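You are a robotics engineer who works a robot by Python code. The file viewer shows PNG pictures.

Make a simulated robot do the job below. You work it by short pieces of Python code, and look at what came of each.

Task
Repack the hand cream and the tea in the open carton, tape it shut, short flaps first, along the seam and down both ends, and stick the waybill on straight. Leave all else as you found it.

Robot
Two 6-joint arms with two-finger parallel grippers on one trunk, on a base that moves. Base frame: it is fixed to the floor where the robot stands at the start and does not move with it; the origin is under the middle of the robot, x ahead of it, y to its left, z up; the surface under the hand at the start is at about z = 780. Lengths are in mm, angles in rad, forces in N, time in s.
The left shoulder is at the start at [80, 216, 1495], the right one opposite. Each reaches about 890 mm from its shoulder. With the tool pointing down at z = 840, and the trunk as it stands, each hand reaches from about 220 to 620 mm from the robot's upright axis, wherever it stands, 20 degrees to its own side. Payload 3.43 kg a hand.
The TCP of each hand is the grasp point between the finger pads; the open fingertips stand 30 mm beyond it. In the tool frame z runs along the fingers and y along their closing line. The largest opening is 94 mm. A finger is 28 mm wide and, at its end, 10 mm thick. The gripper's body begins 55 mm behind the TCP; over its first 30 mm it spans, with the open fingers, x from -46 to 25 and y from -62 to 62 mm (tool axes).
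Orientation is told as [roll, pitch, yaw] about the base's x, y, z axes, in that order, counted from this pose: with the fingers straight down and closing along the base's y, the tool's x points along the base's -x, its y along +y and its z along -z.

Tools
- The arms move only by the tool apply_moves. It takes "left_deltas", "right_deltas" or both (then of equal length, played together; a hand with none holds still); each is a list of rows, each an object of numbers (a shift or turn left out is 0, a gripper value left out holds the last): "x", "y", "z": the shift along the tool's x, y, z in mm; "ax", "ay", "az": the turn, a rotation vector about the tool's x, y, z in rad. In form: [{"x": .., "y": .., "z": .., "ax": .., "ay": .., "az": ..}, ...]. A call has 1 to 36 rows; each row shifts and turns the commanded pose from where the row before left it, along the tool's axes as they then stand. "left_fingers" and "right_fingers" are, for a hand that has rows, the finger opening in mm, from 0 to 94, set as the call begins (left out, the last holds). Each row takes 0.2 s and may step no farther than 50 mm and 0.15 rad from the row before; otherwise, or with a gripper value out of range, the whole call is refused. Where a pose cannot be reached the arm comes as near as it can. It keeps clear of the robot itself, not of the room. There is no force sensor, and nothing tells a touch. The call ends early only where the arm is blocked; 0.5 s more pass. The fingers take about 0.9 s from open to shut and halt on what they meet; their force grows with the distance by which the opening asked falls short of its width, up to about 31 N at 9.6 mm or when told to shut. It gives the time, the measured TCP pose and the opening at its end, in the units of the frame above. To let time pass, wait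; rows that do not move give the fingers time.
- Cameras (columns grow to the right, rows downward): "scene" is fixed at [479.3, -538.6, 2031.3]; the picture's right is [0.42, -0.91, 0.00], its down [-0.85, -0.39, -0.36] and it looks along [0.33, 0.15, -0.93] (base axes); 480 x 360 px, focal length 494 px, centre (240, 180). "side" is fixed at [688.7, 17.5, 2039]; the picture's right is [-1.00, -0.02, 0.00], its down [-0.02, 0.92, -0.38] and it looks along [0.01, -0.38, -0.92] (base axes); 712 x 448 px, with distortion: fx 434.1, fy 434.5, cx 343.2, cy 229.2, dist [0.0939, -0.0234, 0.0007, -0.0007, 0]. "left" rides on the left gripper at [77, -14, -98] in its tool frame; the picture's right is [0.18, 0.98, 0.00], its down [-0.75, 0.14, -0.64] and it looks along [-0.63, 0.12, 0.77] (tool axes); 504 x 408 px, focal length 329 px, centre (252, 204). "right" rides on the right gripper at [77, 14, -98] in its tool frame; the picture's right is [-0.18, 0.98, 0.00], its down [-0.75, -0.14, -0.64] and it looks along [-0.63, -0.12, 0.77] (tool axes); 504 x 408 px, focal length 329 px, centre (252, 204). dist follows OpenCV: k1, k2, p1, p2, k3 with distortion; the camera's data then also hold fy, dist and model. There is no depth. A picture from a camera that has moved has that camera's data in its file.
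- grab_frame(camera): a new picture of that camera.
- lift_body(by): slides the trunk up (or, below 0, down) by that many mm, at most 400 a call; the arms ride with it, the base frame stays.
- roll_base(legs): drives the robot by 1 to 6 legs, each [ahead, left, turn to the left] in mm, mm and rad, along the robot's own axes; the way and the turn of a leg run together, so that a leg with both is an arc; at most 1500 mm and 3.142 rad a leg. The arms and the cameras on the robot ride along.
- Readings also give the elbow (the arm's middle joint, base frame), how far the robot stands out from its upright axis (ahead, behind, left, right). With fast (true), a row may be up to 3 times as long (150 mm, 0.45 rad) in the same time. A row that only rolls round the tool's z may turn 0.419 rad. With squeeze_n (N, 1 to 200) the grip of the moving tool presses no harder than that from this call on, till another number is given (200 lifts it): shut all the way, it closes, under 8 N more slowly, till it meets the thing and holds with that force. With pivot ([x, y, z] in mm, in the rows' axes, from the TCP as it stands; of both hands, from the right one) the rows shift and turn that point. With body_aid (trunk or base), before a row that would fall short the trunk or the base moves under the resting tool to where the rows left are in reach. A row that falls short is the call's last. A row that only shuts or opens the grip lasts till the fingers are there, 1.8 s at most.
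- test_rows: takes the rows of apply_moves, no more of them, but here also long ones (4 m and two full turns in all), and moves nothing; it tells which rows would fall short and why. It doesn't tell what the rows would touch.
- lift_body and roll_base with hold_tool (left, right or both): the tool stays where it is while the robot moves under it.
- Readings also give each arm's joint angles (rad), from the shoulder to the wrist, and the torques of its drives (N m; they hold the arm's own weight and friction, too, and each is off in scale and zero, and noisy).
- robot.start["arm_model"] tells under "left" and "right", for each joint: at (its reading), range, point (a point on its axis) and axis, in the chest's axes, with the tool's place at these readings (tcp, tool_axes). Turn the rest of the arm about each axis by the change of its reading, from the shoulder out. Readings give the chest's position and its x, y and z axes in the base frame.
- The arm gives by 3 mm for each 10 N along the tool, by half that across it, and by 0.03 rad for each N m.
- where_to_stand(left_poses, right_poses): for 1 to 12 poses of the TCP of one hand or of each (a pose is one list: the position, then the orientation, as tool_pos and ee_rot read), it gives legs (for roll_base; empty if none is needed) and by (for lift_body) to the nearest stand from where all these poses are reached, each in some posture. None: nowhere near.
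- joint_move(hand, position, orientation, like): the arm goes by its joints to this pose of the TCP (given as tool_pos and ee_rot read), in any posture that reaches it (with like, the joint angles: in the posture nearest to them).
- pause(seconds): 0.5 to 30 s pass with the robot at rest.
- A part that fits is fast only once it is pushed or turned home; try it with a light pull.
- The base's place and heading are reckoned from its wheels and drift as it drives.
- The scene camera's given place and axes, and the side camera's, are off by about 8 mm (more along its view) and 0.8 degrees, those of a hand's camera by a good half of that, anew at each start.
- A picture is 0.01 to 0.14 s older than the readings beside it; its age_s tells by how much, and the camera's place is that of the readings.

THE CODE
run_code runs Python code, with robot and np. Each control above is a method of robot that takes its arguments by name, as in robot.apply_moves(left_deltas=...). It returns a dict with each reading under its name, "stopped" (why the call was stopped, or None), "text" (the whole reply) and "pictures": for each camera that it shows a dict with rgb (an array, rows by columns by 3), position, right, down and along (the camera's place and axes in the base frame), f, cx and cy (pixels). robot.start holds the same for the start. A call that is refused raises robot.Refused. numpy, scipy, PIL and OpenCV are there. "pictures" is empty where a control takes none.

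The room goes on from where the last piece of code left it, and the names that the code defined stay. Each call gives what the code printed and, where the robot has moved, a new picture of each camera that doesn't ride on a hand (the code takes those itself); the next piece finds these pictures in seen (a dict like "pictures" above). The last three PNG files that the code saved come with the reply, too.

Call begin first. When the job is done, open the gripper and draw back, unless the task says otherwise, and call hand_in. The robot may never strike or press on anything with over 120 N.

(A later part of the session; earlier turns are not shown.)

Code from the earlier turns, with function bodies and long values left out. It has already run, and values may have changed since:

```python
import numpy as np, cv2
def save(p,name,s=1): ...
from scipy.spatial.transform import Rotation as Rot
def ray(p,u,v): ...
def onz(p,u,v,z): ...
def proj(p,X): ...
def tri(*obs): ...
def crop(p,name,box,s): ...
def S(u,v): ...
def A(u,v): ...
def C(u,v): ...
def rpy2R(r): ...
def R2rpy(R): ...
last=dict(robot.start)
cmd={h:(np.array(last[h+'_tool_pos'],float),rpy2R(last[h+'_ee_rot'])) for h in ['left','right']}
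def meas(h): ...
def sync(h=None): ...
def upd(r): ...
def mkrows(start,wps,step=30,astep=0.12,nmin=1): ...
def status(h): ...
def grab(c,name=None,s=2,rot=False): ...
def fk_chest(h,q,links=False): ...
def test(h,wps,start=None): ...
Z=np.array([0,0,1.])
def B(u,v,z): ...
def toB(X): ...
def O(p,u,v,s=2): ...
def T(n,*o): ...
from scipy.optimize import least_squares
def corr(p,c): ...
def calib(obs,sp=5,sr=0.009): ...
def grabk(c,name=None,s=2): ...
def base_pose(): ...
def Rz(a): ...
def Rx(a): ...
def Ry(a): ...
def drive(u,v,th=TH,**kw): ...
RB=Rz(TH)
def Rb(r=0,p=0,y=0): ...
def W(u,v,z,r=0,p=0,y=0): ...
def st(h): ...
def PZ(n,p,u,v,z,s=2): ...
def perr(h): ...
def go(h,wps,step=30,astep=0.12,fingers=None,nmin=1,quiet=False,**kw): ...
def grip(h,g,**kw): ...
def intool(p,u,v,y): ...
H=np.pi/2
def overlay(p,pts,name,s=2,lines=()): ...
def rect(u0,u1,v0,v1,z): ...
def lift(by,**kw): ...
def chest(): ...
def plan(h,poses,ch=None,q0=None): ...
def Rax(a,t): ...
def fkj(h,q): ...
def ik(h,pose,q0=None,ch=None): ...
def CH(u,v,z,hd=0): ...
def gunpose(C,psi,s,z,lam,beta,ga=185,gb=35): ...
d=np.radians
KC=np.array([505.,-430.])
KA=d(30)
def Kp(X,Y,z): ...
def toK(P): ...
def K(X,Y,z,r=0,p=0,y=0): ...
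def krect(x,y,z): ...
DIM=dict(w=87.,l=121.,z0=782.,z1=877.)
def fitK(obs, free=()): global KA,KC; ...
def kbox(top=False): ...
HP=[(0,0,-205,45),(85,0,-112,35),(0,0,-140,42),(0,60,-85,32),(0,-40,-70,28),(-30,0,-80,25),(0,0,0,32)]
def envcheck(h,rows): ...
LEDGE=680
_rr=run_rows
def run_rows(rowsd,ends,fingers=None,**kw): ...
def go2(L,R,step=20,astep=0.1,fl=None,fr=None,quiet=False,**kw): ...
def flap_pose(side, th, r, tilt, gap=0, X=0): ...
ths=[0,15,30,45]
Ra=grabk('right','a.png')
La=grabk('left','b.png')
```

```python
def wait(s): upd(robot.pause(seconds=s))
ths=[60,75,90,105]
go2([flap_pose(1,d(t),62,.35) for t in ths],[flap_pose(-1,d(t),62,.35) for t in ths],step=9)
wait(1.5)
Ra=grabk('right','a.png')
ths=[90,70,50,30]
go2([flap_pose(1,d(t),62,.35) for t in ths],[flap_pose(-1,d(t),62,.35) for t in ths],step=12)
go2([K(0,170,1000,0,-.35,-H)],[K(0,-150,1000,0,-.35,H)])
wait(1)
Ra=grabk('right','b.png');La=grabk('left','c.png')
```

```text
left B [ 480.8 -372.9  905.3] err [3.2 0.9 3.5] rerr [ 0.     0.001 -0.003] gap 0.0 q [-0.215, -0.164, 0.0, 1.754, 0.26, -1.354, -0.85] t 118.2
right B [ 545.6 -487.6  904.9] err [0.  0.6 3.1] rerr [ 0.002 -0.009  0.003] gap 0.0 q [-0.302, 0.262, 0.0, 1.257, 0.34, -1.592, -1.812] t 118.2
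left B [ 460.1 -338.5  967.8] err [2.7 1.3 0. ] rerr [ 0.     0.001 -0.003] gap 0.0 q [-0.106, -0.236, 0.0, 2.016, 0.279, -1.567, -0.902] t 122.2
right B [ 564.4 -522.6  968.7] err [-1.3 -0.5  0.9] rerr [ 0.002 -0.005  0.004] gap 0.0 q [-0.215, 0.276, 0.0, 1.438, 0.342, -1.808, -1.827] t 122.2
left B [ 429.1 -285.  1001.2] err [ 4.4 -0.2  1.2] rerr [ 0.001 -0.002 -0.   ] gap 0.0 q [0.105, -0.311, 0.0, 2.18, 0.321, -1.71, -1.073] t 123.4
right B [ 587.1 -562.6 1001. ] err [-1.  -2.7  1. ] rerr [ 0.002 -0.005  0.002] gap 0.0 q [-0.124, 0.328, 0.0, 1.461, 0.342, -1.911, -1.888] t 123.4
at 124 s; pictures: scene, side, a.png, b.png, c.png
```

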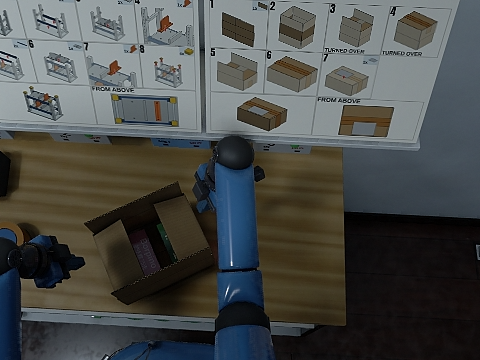

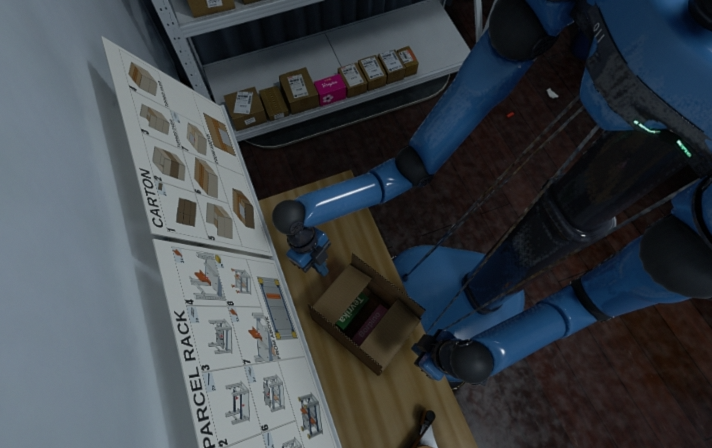

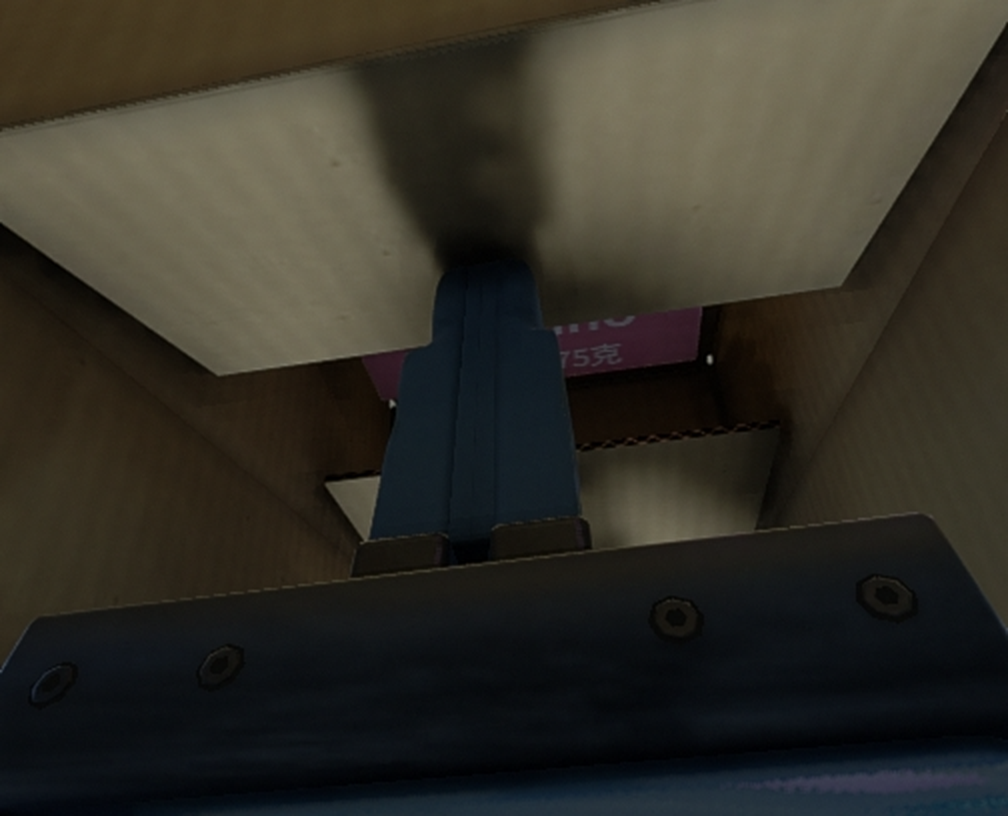

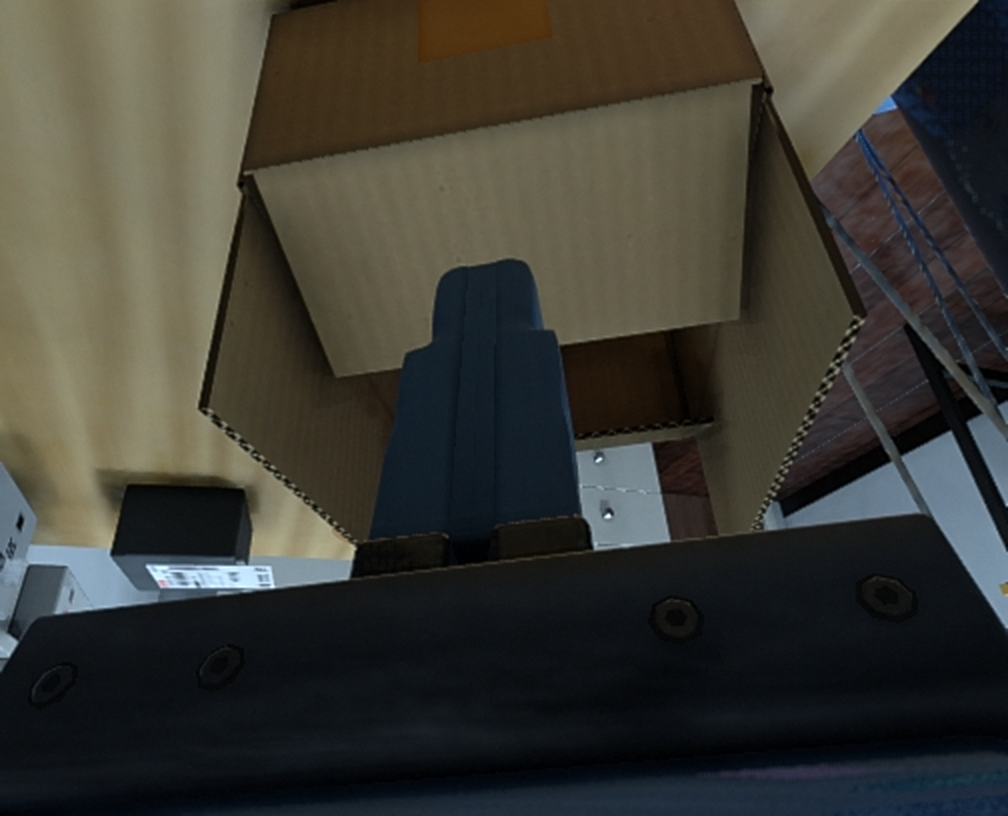

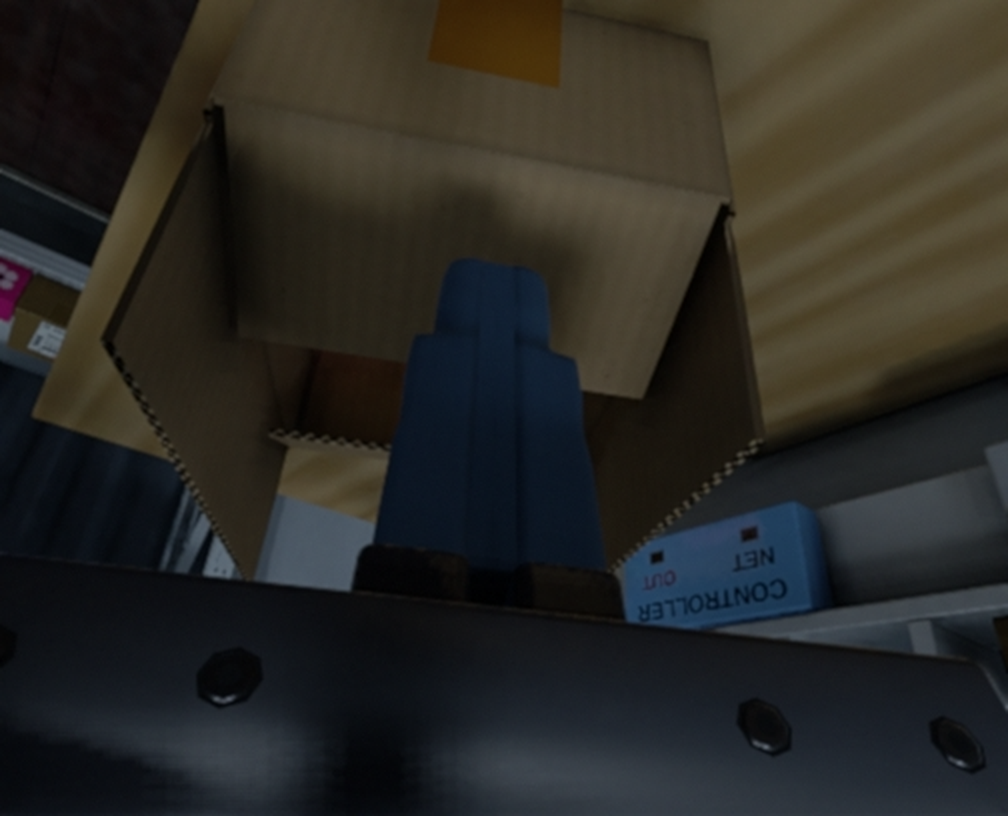

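```python
def TK(n,*o):
    X,e=tri(*o);print(n,'K',toK(X),e);return X
TK('right flap corner +X',O(Ra,335,377),O(La,636,430) ) if False else None
def onK(p,u,v,axis,val):
    o,dd=ray(*O(p,u,v));M=Rz(-KA)@RB.T;o=M@(o-B(KC[0],KC[1],0));dd=M@dd;return (o+dd*(val-o[axis])/dd[axis]).round(1)
TK('right flap -X corner',O(Ra,739,319),O(La,270,433))
TK('left flap -X corner',O(Ra,710,423),O(La,236,337))
print(onK(Ra,335,377,0,81),onK(La,643,398,0,81))
print(onK(Ra,254,175,1,-120),onK(Ra,752,83,1,-120),onK(La,222,106,1,120),onK(La,721,204,1,120))
print('long flap top',onK(Ra,201,408,1,-118),onK(Ra,863,318,1,-118),onK(La,105,342,1,118),onK(La,763,440,1,118))
wait(5);Rc=grabk('right','a.png')
```

```text
right flap -X corner K [-82.5 -43.7 914.2] [0.7, 0.7]
left flap -X corner K [-82.5  41.1 914.7] [2.0, 2.0]
[ 81.  -39.3 911.1] [ 81.   49.5 921.2]
[  79.3 -120.   881.2] [ -84.4 -120.   881.3] [-84.7 120.  880.7] [ 85.3 120.  882.1]
long flap top [  82.6 -118.   971.2] [ -88.8 -118.   972.5] [-88.5 118.  973.8] [ 88.3 118.  974.7]
at 129 s; pictures: scene, side, a.png
```

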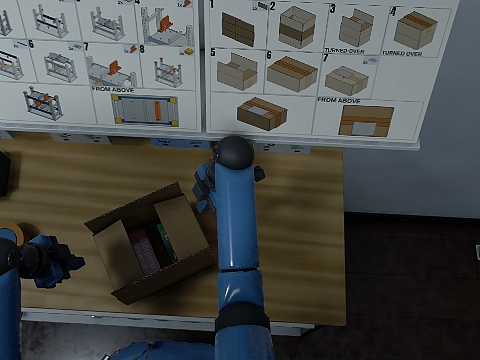

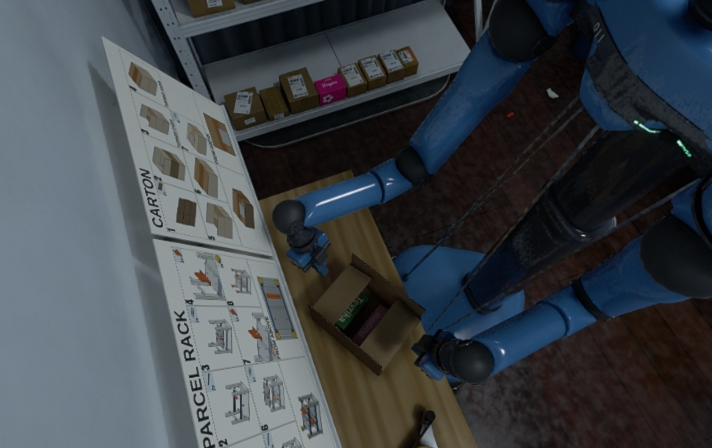

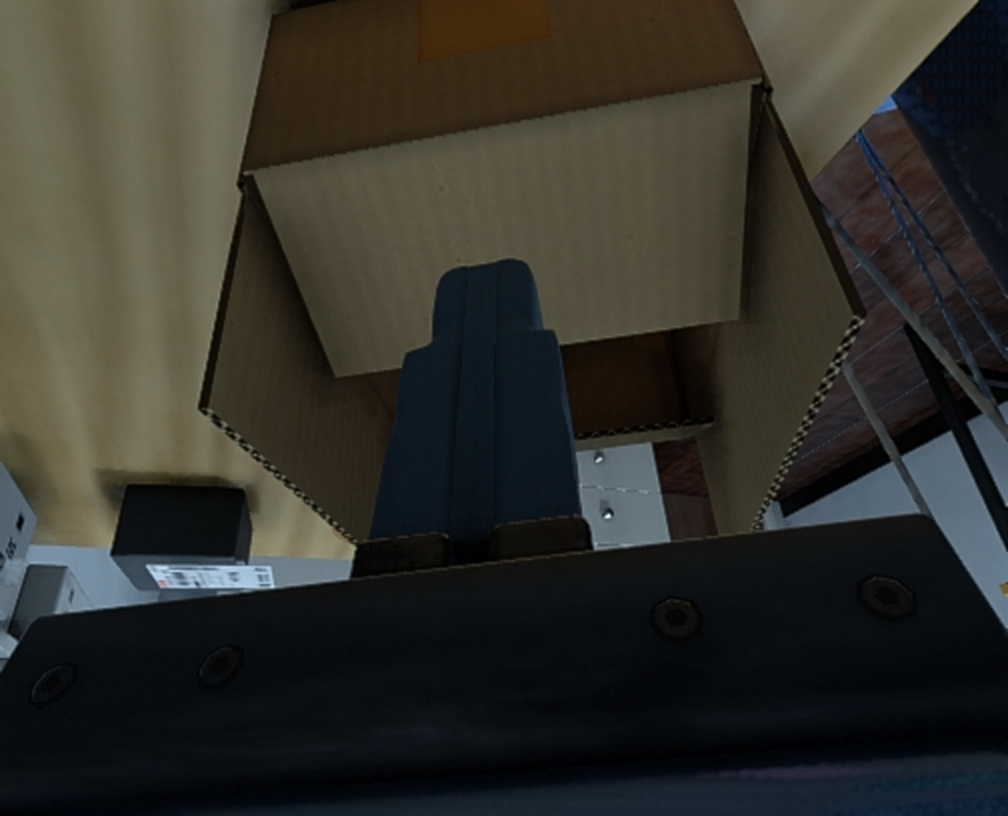

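```python
ths=[45,60,75,90,105,115,123]
go2([flap_pose(1,d(t),60,.3) for t in ths],[flap_pose(-1,d(t),60,.3) for t in ths],step=14)
wait(2)
Ra=grabk('right','a.png')
ths=[105,90,70,45]
go2([flap_pose(1,d(t),60,.3) for t in ths],[flap_pose(-1,d(t),60,.3) for t in ths],step=14)
go2([K(0,170,1000,0,-.35,-H)],[K(0,-150,1000,0,-.35,H)])
Ra=grabk('right','b.png');La=grabk('left','c.png')
```

```text
left B [ 476.7 -368.6  889.8] err [1.3 1.5 3.4] rerr [ 0.001 -0.    -0.001] gap 0.0 q [-0.229, -0.15, 0.0, 1.7, 0.222, -1.346, -0.838] t 132.8
right B [ 547.2 -492.5  889.6] err [-0.6 -0.6  3.2] rerr [-0.003 -0.007  0.003] gap 0.0 q [-0.314, 0.264, 0.0, 1.215, 0.288, -1.543, -1.812] t 132.8
left B [ 469.2 -352.7  959.2] err [3.7 0.7 1.7] rerr [ 0.     0.001 -0.   ] gap 0.0 q [-0.18, -0.19, 0.0, 1.957, 0.227, -1.566, -0.836] t 136.8
right B [ 557.8 -509.1  959.6] err [ 0.2 -0.5  2.1] rerr [-0.001 -0.005  0.004] gap 0.0 q [-0.271, 0.257, 0.0, 1.443, 0.291, -1.768, -1.789] t 136.8
left B [ 429.5 -286.2 1000.2] err [ 4.8 -1.4  0.2] rerr [-0.001 -0.004  0.   ] gap 0.0 q [0.101, -0.312, 0.0, 2.18, 0.319, -1.703, -1.072] t 138.2
right B [ 586.5 -560.5 1000.4] err [-1.7 -0.6  0.4] rerr [-0.003 -0.006  0.003] gap 0.0 q [-0.129, 0.33, 0.0, 1.459, 0.335, -1.909, -1.885] t 138.2
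at 138 s; pictures: scene, side, a.png, b.png, c.png
```

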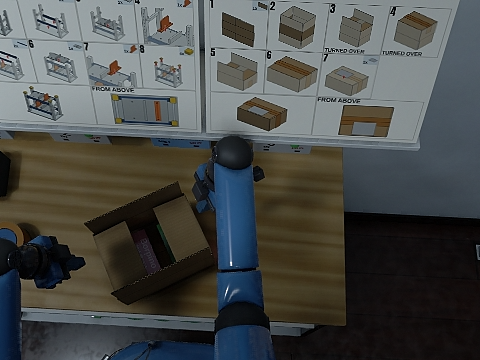

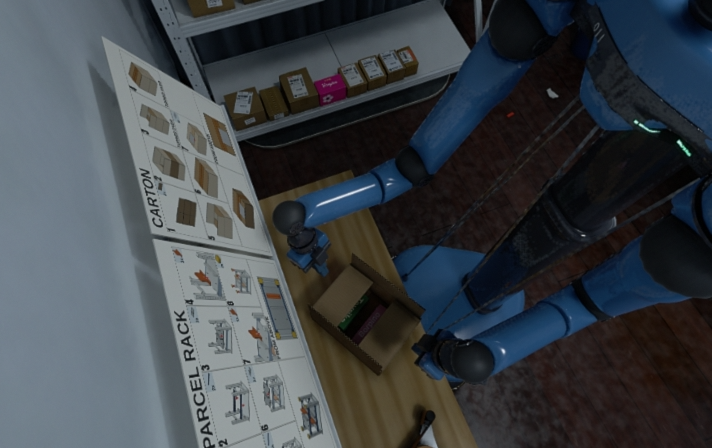

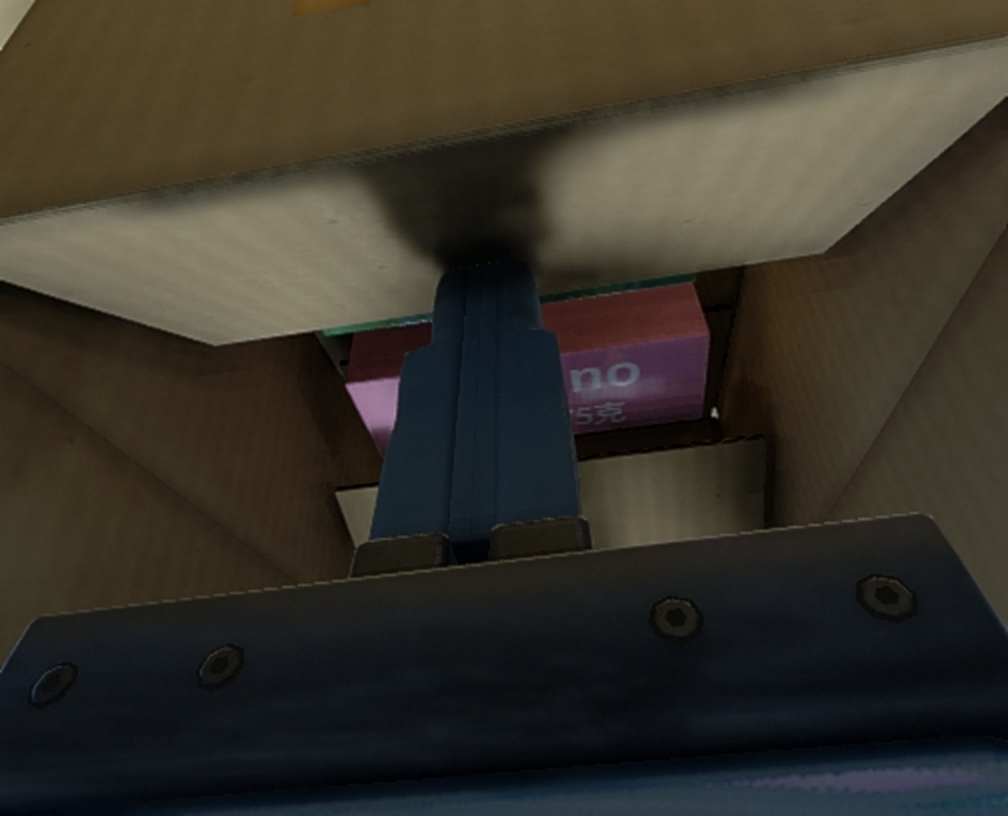

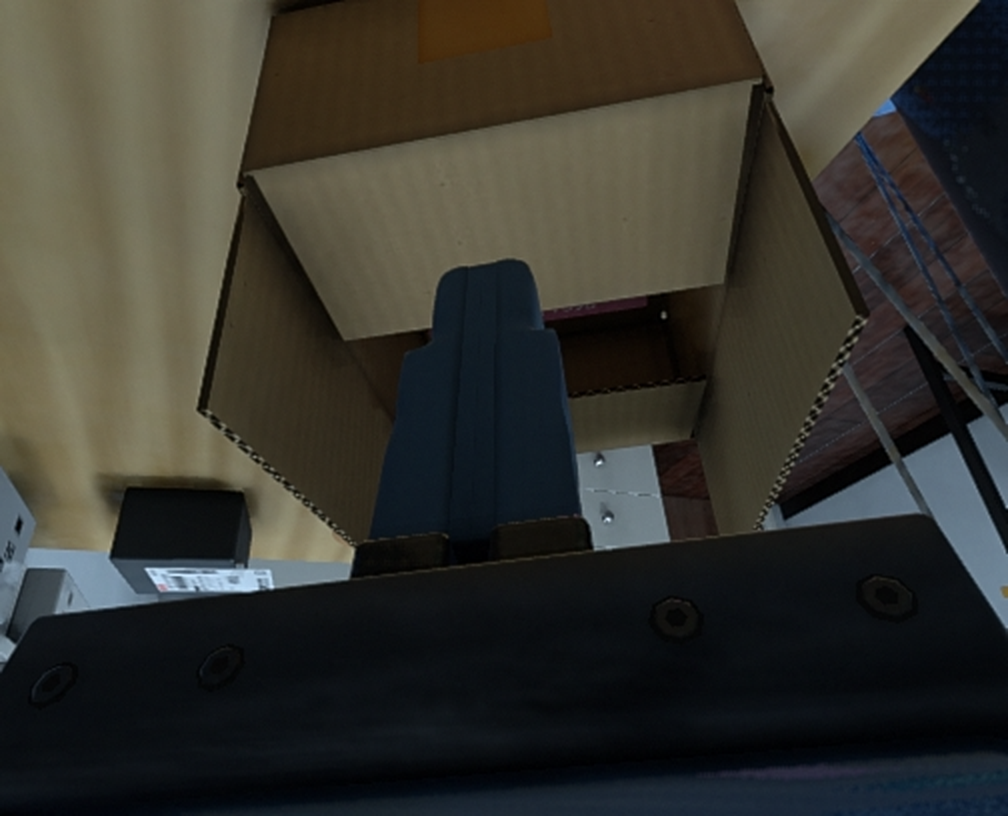

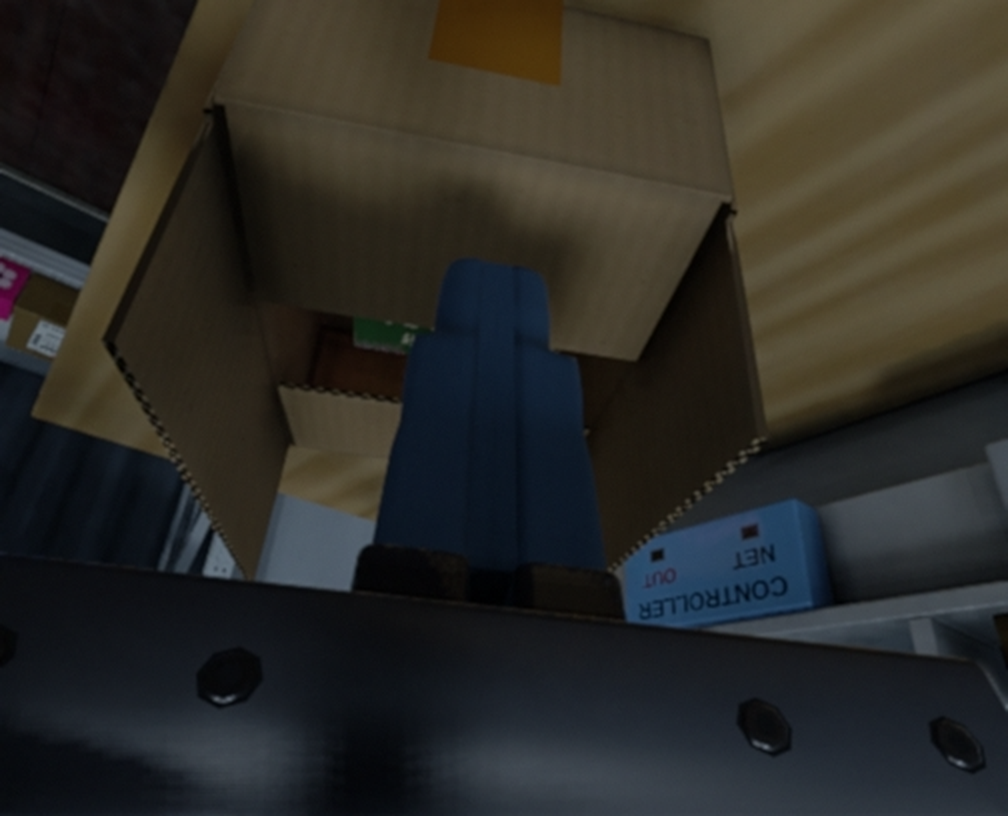

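```python
ZL=883.
def lflap(side,th,r,Y,tilt=.45,gap=0):
    # side +1: flap at X=+w, by left hand
    R=K(0,0,0,0,-tilt,-side*H)[1];Xk=Kp(1,0,0)-Kp(0,0,0);dr=-side*Xk
    e=np.sin(th)*dr+np.cos(th)*Z;n=-np.cos(th)*dr+np.sin(th)*Z
    tip=Kp(side*(DIM['w']-2),Y,ZL)+r*e+(2+gap+12*abs(R[:,0]@n)+11*abs(R[:,1]@n))*n
    return tip-30*R[:,2],R
ths=[0,30,60,90]
plan('left',[lflap(1,d(t),64,22) for t in ths]);plan('right',[lflap(-1,d(t),64,-22) for t in ths])
a=lflap(1,0,64,22,gap=18);b=lflap(-1,0,64,-22,gap=18)
go2([K(60,130,1022,0,-.45,-H),(a[0]+50*Z,a[1]),a],[K(-60,-130,1022,0,-.45,H),(b[0]+50*Z,b[1]),b],step=25)
ths=[0,15,30,50]
go2([lflap(1,d(t),64,22) for t in ths],[lflap(-1,d(t),64,-22) for t in ths],step=9)
Ra=grabk('right','a.png');La=grabk('left','b.png')
```

```text
[ 578.5 -350.4  974. ] q [-0.06  0.06  0.    1.7   0.37 -1.51 -0.95] err 0.0 marg 0.50 elb [ 215. -255. 1133.] wr [ 533. -274. 1159.]
[ 550.3 -367.1  972.5] q [-0.12 -0.01  0.    1.78  0.36 -1.49 -0.9 ] err 0.0 marg 0.51 elb [ 188. -255. 1130.] wr [ 505. -290. 1157.]
[ 524.8 -382.3  952.4] q [-0.17 -0.08  0.    1.79  0.34 -1.42 -0.87] err 0.0 marg 0.59 elb [ 164. -252. 1129.] wr [ 479. -306. 1137.]
[ 512.3 -389.7  917.2] q [-0.2  -0.11  0.    1.71  0.34 -1.31 -0.88] err 0.0 marg 0.70 elb [ 154. -251. 1128.] wr [ 467. -313. 1102.]
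[ 444.6 -511.5  974. ] q [-0.27 -0.03  0.    1.8   0.46 -1.87 -1.72] err 0.0 marg 0.14 elb [ 184. -675. 1130.] wr [ 490. -588. 1159.]
[ 472.8 -494.8  972.5] q [-0.29  0.06  0.    1.7   0.45 -1.85 -1.7 ] err 0.0 marg 0.16 elb [ 214. -665. 1133.] wr [ 518. -571. 1157.]
[ 498.3 -479.6  952.4] q [-0.31  0.14  0.    1.54  0.45 -1.77 -1.72] err 0.0 marg 0.24 elb [ 240. -655. 1139.] wr [ 544. -556. 1137.]
[ 510.8 -472.2  917.2] q [-0.32  0.19  0.    1.37  0.44 -1.65 -1.77] err 0.0 marg 0.36 elb [ 256. -649. 1144.] wr [ 556. -549. 1102.]
Traceback (most recent call last):
  File "code34", line 12, in <module>
    go2([K(60,130,1022,0,-.45,-H),(a[0]+50*Z,a[1]),a],[K(-60,-130,1022,0,-.45,H),(b[0]+50*Z,b[1]),b],step=25)
    ~~~^^^^^^^^^^^^^^^^^^^^^^^^^^^^^^^^^^^^^^^^^^^^^^^^^^^^^^^^^^^^^^^^^^^^^^^^^^^^^^^^^^^^^^^^^^^^^^^^^^^^^^
  File "code29", line 38, in go2
    r=run_rows({'left':rl,'right':rr},{'left':sl,'right':sr},{'left':fl,'right':fr},**kw)
  File "code29", line 31, in run_rows
    return _rr(rowsd,ends,fingers,**kw)
  File "code16", line 13, in run_rows
    if 'every row is in reach' not in t or 'short' in t: raise RuntimeError('test: '+t)
                                                         ^^^^^^^^^^^^^^^^^^^^^^^^^^^^^^
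RuntimeError: test: right hand would fall short: row 4 (row 4: joint 5 at its end (1 is at the shoulder); short by 16.0 mm and 0.017 rad; another posture of the arm reaches the last pose; with body_aid the robot looks for a place from which the rows are in reach)
at 138 s; pictures: scene, side
```

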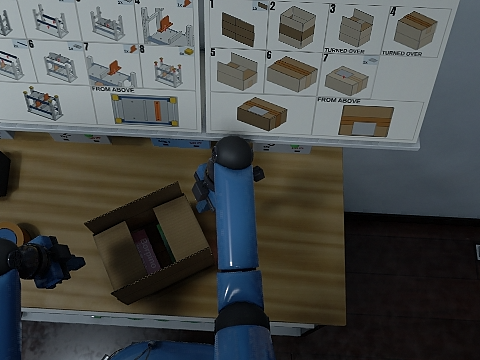

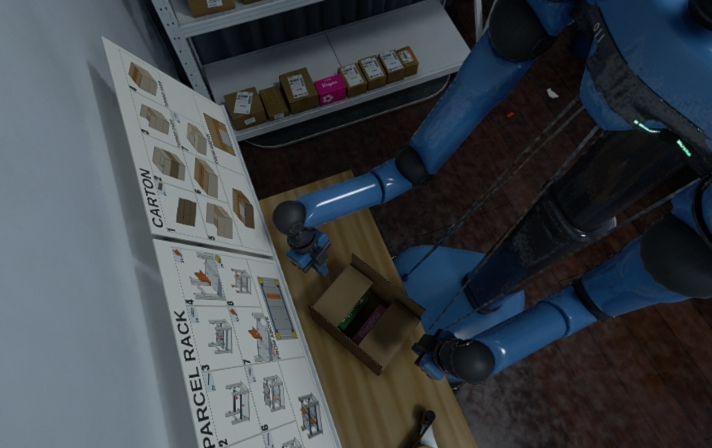

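```python
go2([K(20,175,990,0,-.45,-H),K(125,170,976,0,-.45,-H),K(125,60,976,0,-.45,-H),a],[K(-20,-175,985,0,-.45,H),K(-125,-170,976,0,-.45,H),K(-125,-60,976,0,-.45,H),b],step=25)
ths=[0,15,30,50]
go2([lflap(1,d(t),64,22) for t in ths],[lflap(-1,d(t),64,-22) for t in ths],step=9)
Ra=grabk('right','a.png');La=grabk('left','b.png')
```

```text
Traceback (most recent call last):
  File "code35", line 2, in <module>
    go2([K(20,175,990,0,-.45,-H),K(125,170,976,0,-.45,-H),K(125,60,976,0,-.45,-H),a],[K(-20,-175,985,0,-.45,H),K(-125,-170,976,0,-.45,H),K(-125,-60,976,0,-.45,H),b],step=25)
    ~~~^^^^^^^^^^^^^^^^^^^^^^^^^^^^^^^^^^^^^^^^^^^^^^^^^^^^^^^^^^^^^^^^^^^^^^^^^^^^^^^^^^^^^^^^^^^^^^^^^^^^^^^^^^^^^^^^^^^^^^^^^^^^^^^^^^^^^^^^^^^^^^^^^^^^^^^^^^^^^^^^^^^^^^
  File "code29", line 38, in go2
    r=run_rows({'left':rl,'right':rr},{'left':sl,'right':sr},{'left':fl,'right':fr},**kw)
  File "code29", line 30, in run_rows
    if c<min(8,envcheck(h,[{}])-1): raise RuntimeError(f'ledge/shelf clearance {h} {c:.0f}')
                                    ^^^^^^^^^^^^^^^^^^^^^^^^^^^^^^^^^^^^^^^^^^^^^^^^^^^^^^^^
RuntimeError: ledge/shelf clearance right 6
at 138 s; pictures: none, as the robot has not moved
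```

```python
go2([K(20,175,990,0,-.45,-H),K(125,170,976,0,-.45,-H),K(125,60,976,0,-.45,-H),a],[K(-45,-160,985,0,-.4,H),K(-125,-165,976,0,-.45,H),K(-125,-60,976,0,-.45,H),b],step=25)
ths=[0,15,30,50]
go2([lflap(1,d(t),64,22) for t in ths],[lflap(-1,d(t),64,-22) for t in ths],step=9)
Ra=grabk('right','a.png');La=grabk('left','b.png')
```

```text
left B [ 595.9 -341.3  978.3] err [ 1.9 -0.1  4.3] rerr [ 0.    -0.004  0.006] gap 0.0 q [-0.04, 0.108, 0.0, 1.66, 0.372, -1.513, -0.967] t 141.5
right B [ 428.2 -520.8  975.9] err [-0.9 -0.1  1.9] rerr [ 0.    -0.006 -0.002] gap 0.0 q [-0.257, -0.077, 0.0, 1.868, 0.452, -1.883, -1.726] t 141.5
left B [ 535.9 -377.5  963.4] err [3.5 0.3 2.2] rerr [ 0.015 -0.009  0.006] gap 0.0 q [-0.162, -0.056, 0.0, 1.808, 0.326, -1.45, -0.864] t 143.8
right B [ 489.7 -486.5  961.4] err [-1.  -2.4  0.2] rerr [-0.014  0.003 -0.002] gap 0.0 q [-0.307, 0.117, 0.0, 1.604, 0.438, -1.81, -1.707] t 143.8
at 144 s; pictures: scene, side, a.png, b.png
```

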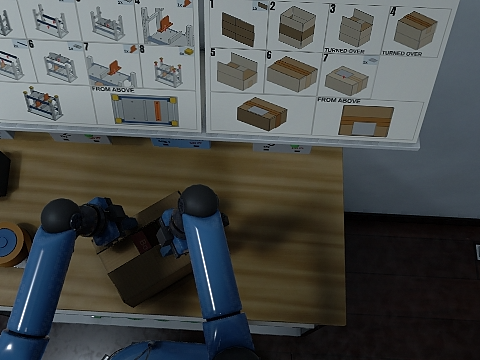

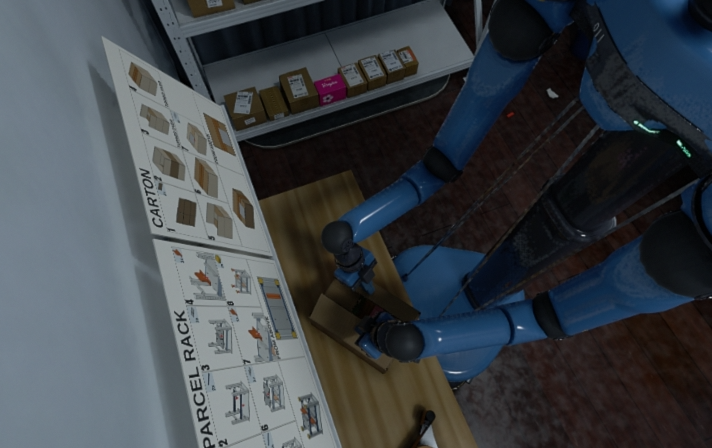

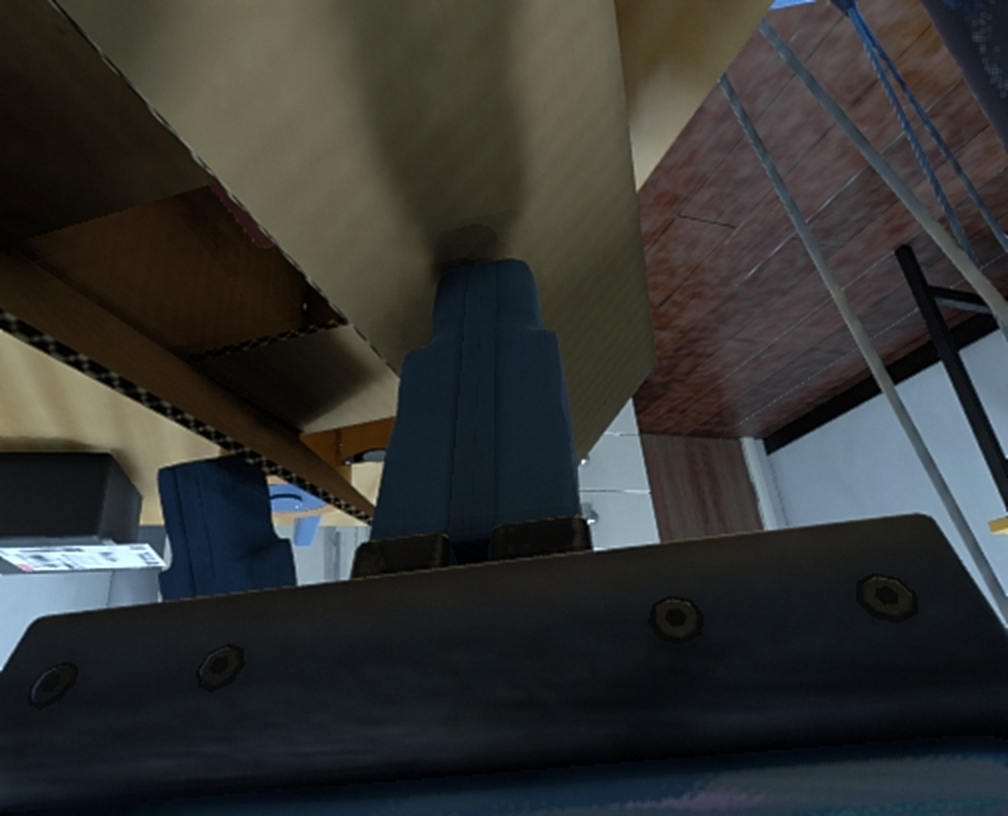

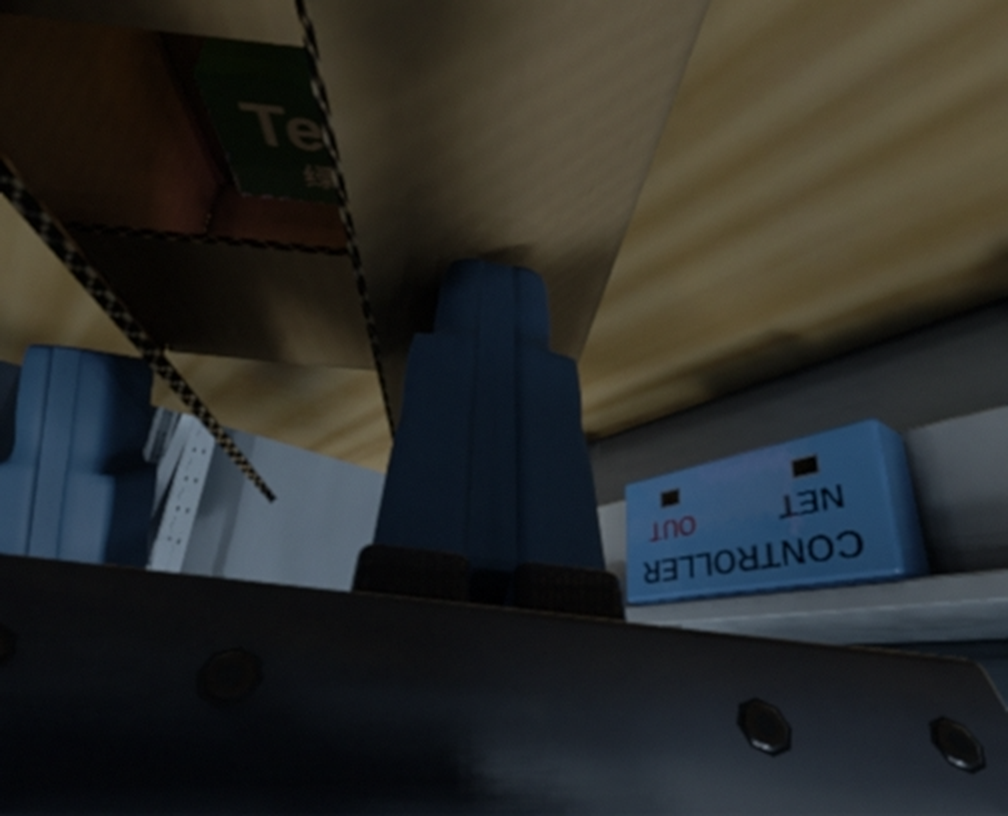

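```python
ths=[62,75,85]
go2([lflap(1,d(t),60,22) for t in ths],[lflap(-1,d(t),60,-22) for t in ths],step=8)
print(last['left_joint torques'],last['right_joint torques'])
for t in (90,93):
    go2([lflap(1,d(t),60,22)],[lflap(-1,d(t),60,-22)],step=3)
    print(last['left_joint torques'],last['right_joint torques'])
Ra=grabk('right','a.png');La=grabk('left','b.png')
```

```text
left B [ 518.7 -388.4  927.4] err [ 2.2 -1.2  4. ] rerr [-0.001 -0.009  0.008] gap 0.0 q [-0.194, -0.091, 0.0, 1.724, 0.34, -1.328, -0.873] t 145.4
right B [ 503.9 -475.5  926.1] err [-2.6 -0.8  2.7] rerr [-0.    -0.001  0.   ] gap 0.0 q [-0.316, 0.168, 0.0, 1.426, 0.44, -1.682, -1.758] t 145.4
[0.59, 3.04, -1.79, 7.88, -0.17, -0.55, -0.06] [-0.6, 13.69, 0.05, 5.57, -0.03, 0.73, 0.04]
left B [ 518.7 -389.9  921.2] err [ 2.9 -2.2  4. ] rerr [-0.002 -0.01   0.008] gap 0.0 q [-0.195, -0.093, 0.0, 1.707, 0.342, -1.309, -0.878] t 146.3
right B [ 506.6 -474.6  920.9] err [-0.7 -0.4  3.7] rerr [ 0.001 -0.003  0.   ] gap 0.0 q [-0.314, 0.173, 0.0, 1.4, 0.44, -1.665, -1.768] t 146.3
[0.23, 2.67, -1.6, 7.66, -0.43, -0.68, -0.06] [0.21, 12.54, 0.06, 4.94, -0.3, 0.62, 0.01]
left B [ 516.7 -390.2  919.7] err [ 1.3 -2.4  5. ] rerr [-0.002 -0.01   0.005] gap 0.0 q [-0.195, -0.093, 0.0, 1.7, 0.342, -1.302, -0.88] t 146.8
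right B [ 505.5 -474.6  918.4] err [-2.1 -0.5  3.7] rerr [ 0.001 -0.003 -0.001] gap 0.0 q [-0.314, 0.175, 0.0, 1.391, 0.44, -1.658, -1.772] t 146.8
[-0.03, 2.49, -1.8, 8.1, -0.35, -0.59, -0.04] [-0.06, 12.4, 0.29, 5.12, -0.27, 0.44, -0.03]
at 147 s; pictures: scene, side, a.png, b.png
```

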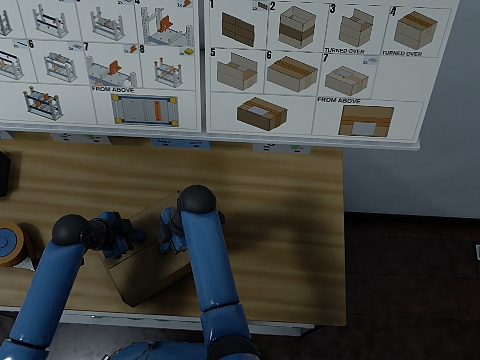

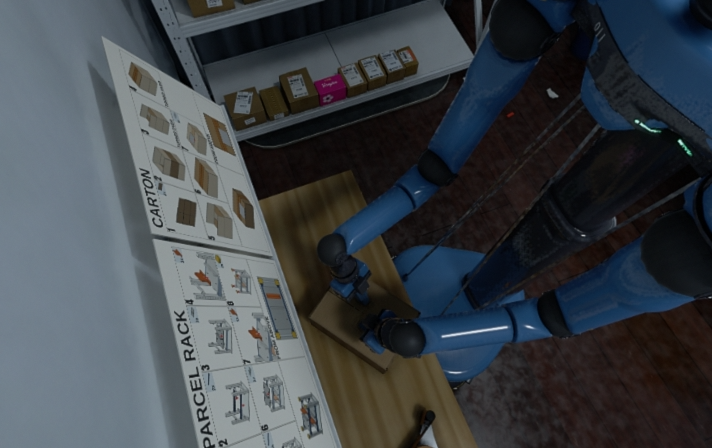

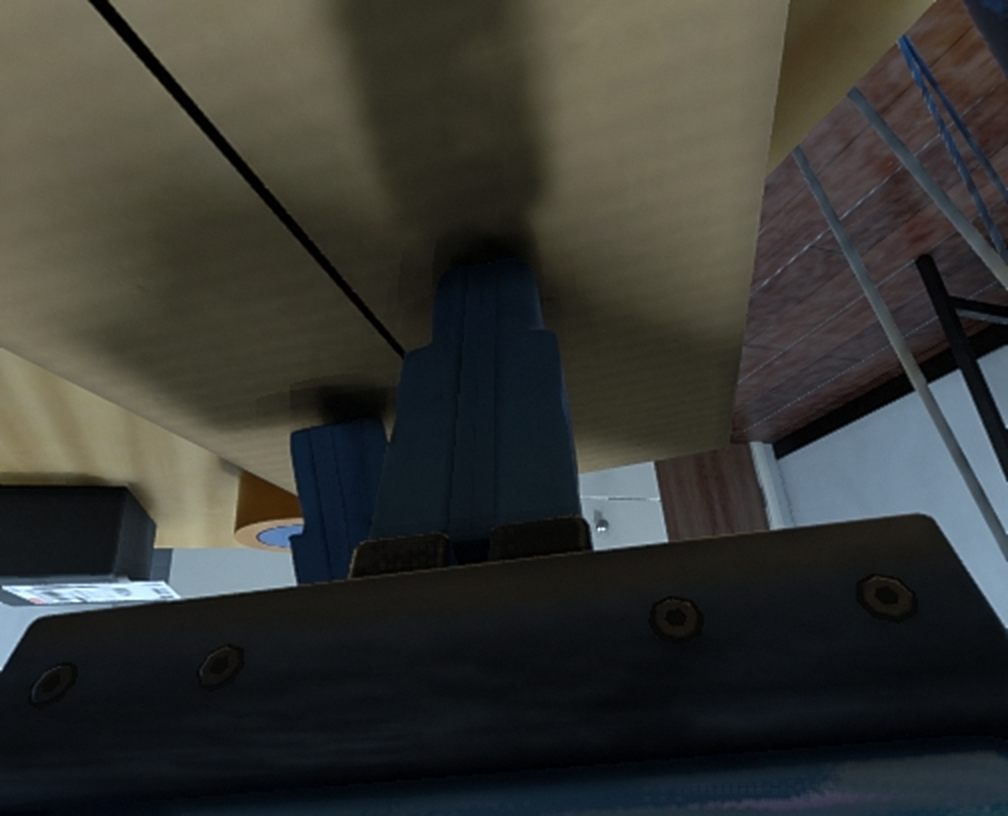

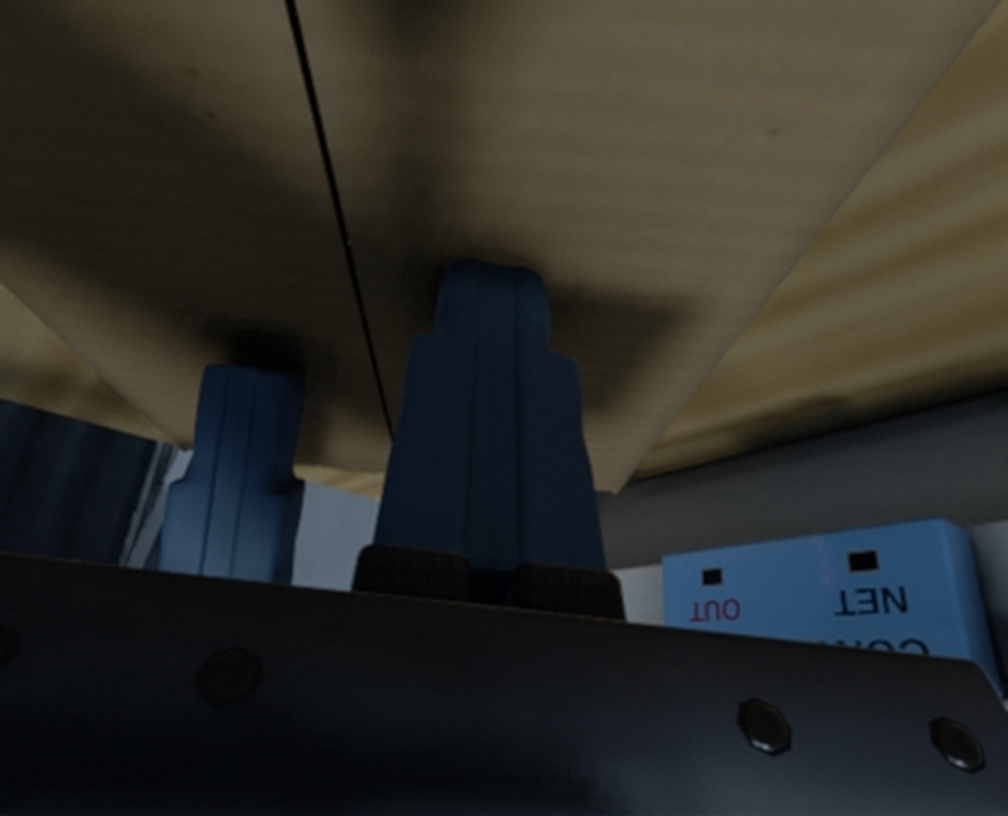

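```python
def sh(h,v): return (cmd[h][0]+np.array(v,float),cmd[h][1])
for k in range(3):
    go2([sh('left',[0,0,-2.5])],[sh('right',[0,0,-2.5])],step=3)
    print(last['left_joint torques'],last['right_joint torques'])
    if (meas('left')[0]-cmd['left'][0])[2]>8: break
Ra=grabk('right','a.png');La=grabk('left','b.png')
```

```text
left B [ 518.  -389.9  917.2] err [ 2.5 -2.   5. ] rerr [-0.002 -0.011  0.005] gap 0.0 q [-0.195, -0.089, 0.0, 1.691, 0.344, -1.297, -0.883] t 147.4
right B [ 506.4 -474.2  918.3] err [-1.2 -0.1  6.1] rerr [ 0.002 -0.004  0.001] gap 0.0 q [-0.314, 0.176, 0.0, 1.384, 0.44, -1.653, -1.775] t 147.4
[0.59, 2.39, -1.87, 6.78, -0.5, -0.29, -0.09] [0.06, 11.11, -0.02, 4.47, -0.45, 0.5, 0.01]
left B [ 517.8 -389.9  917. ] err [ 2.4 -2.1  7.3] rerr [ 0.    -0.012  0.004] gap 0.0 q [-0.195, -0.089, 0.0, 1.688, 0.34, -1.293, -0.883] t 147.9
right B [ 506.4 -474.1  918.2] err [-1.2 -0.   8.5] rerr [ 0.001 -0.005  0.001] gap 0.0 q [-0.316, 0.18, 0.0, 1.379, 0.438, -1.649, -1.775] t 147.9
[-1.57, 1.6, -1.43, 4.6, -0.11, -0.81, 0.04] [-1.06, 9.5, 0.35, 2.56, -0.47, 1.19, -0.08]
left B [ 517.8 -390.   916.9] err [ 2.3 -2.2  9.7] rerr [-0.    -0.014  0.003] gap 0.0 q [-0.197, -0.089, 0.0, 1.686, 0.34, -1.29, -0.883] t 148.3
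right B [ 506.3 -474.   918.1] err [-1.3  0.  10.9] rerr [-0.    -0.007  0.001] gap 0.0 q [-0.316, 0.18, 0.0, 1.377, 0.436, -1.648, -1.775] t 148.3
[-1.33, 0.85, -1.55, 1.44, -0.13, -0.96, -0.06] [-1.77, 6.27, 0.19, 1.91, -0.62, 0.75, -0.02]
at 148 s; pictures: scene, side, a.png, b.png
```

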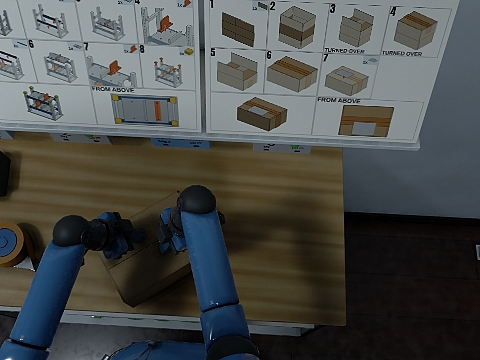

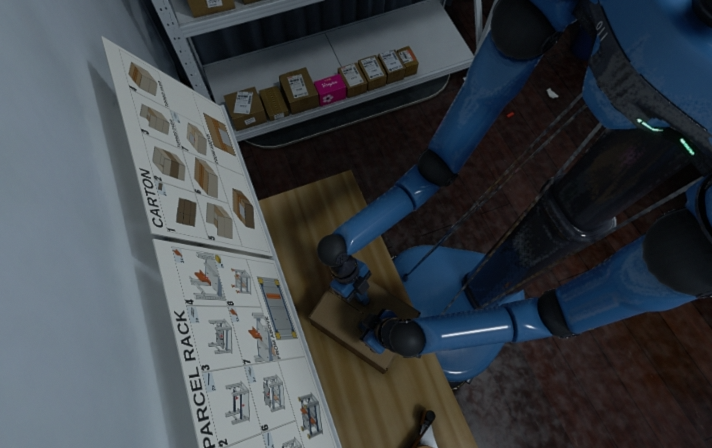

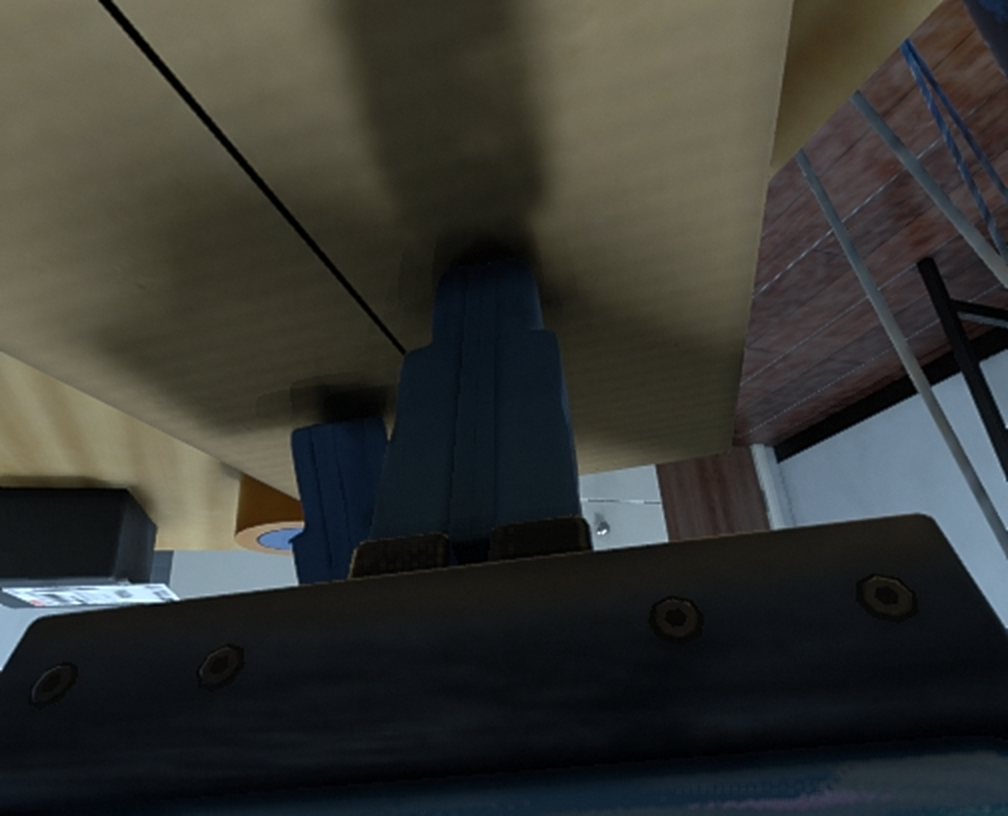

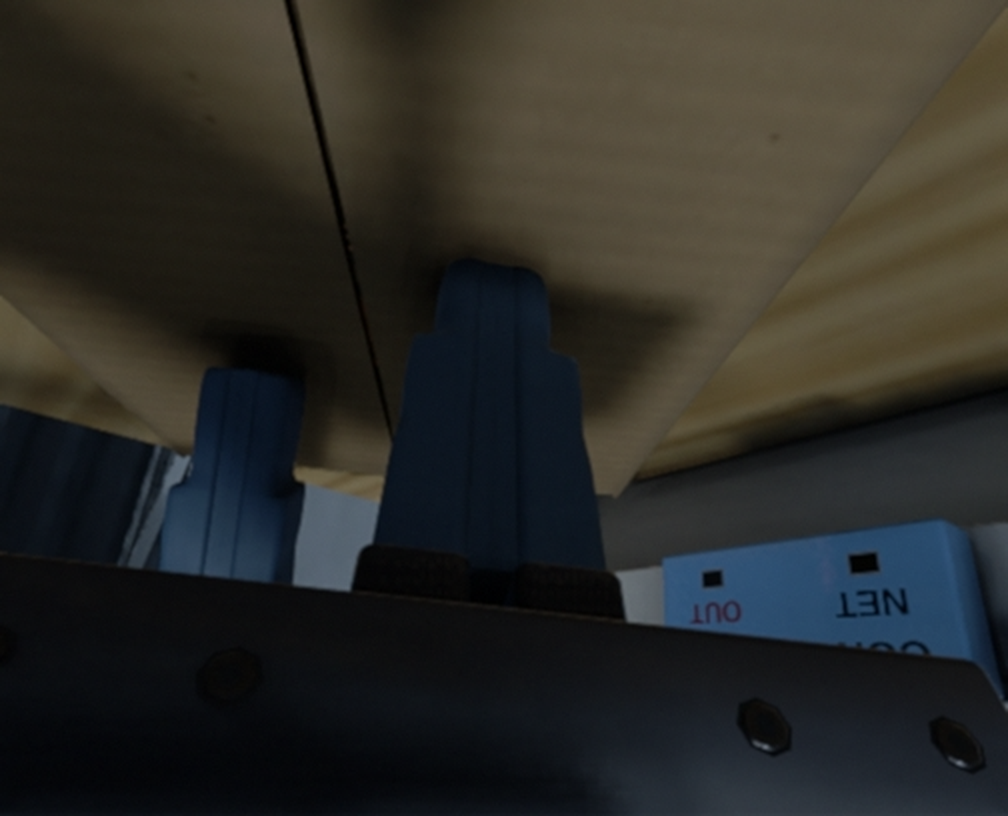

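```python
ths=[88,75,60,45]
go2([lflap(1,d(t),55,22) for t in ths],[lflap(-1,d(t),55,-22) for t in ths],step=10)
go2([K(40,40,990,0,-.45,-H),K(0,200,1010,0,-.35,-H)],[K(-40,-40,985,0,-.45,H),K(-20,-170,1000,0,-.35,H)],step=30)
Ra=grabk('right','a.png');La=grabk('left','b.png')
```

```text
left B [ 545.1 -373.6  960.3] err [ 3.  -1.5  1.9] rerr [-0.    -0.     0.001] gap 0.0 q [-0.134, -0.026, 0.0, 1.763, 0.349, -1.449, -0.892] t 150.4
right B [ 480.  -490.1  958.9] err [-1.  -0.2  0.5] rerr [-0.    -0.005 -0.   ] gap 0.0 q [-0.302, 0.08, 0.0, 1.637, 0.447, -1.798, -1.716] t 150.4
left B [ 410.2 -260.  1010. ] err [ 0.9 -1.  -0. ] rerr [-0.003 -0.002  0.006] gap 0.0 q [0.23, -0.347, 0.0, 2.232, 0.346, -1.759, -1.175] t 152.5
right B [ 580.5 -589.6 1000.8] err [-0.7 -2.3  0.8] rerr [ 0.001 -0.002  0.001] gap 0.0 q [-0.066, 0.304, 0.0, 1.497, 0.337, -1.941, -1.936] t 152.5
at 152 s; pictures: scene, side, a.png, b.png
```

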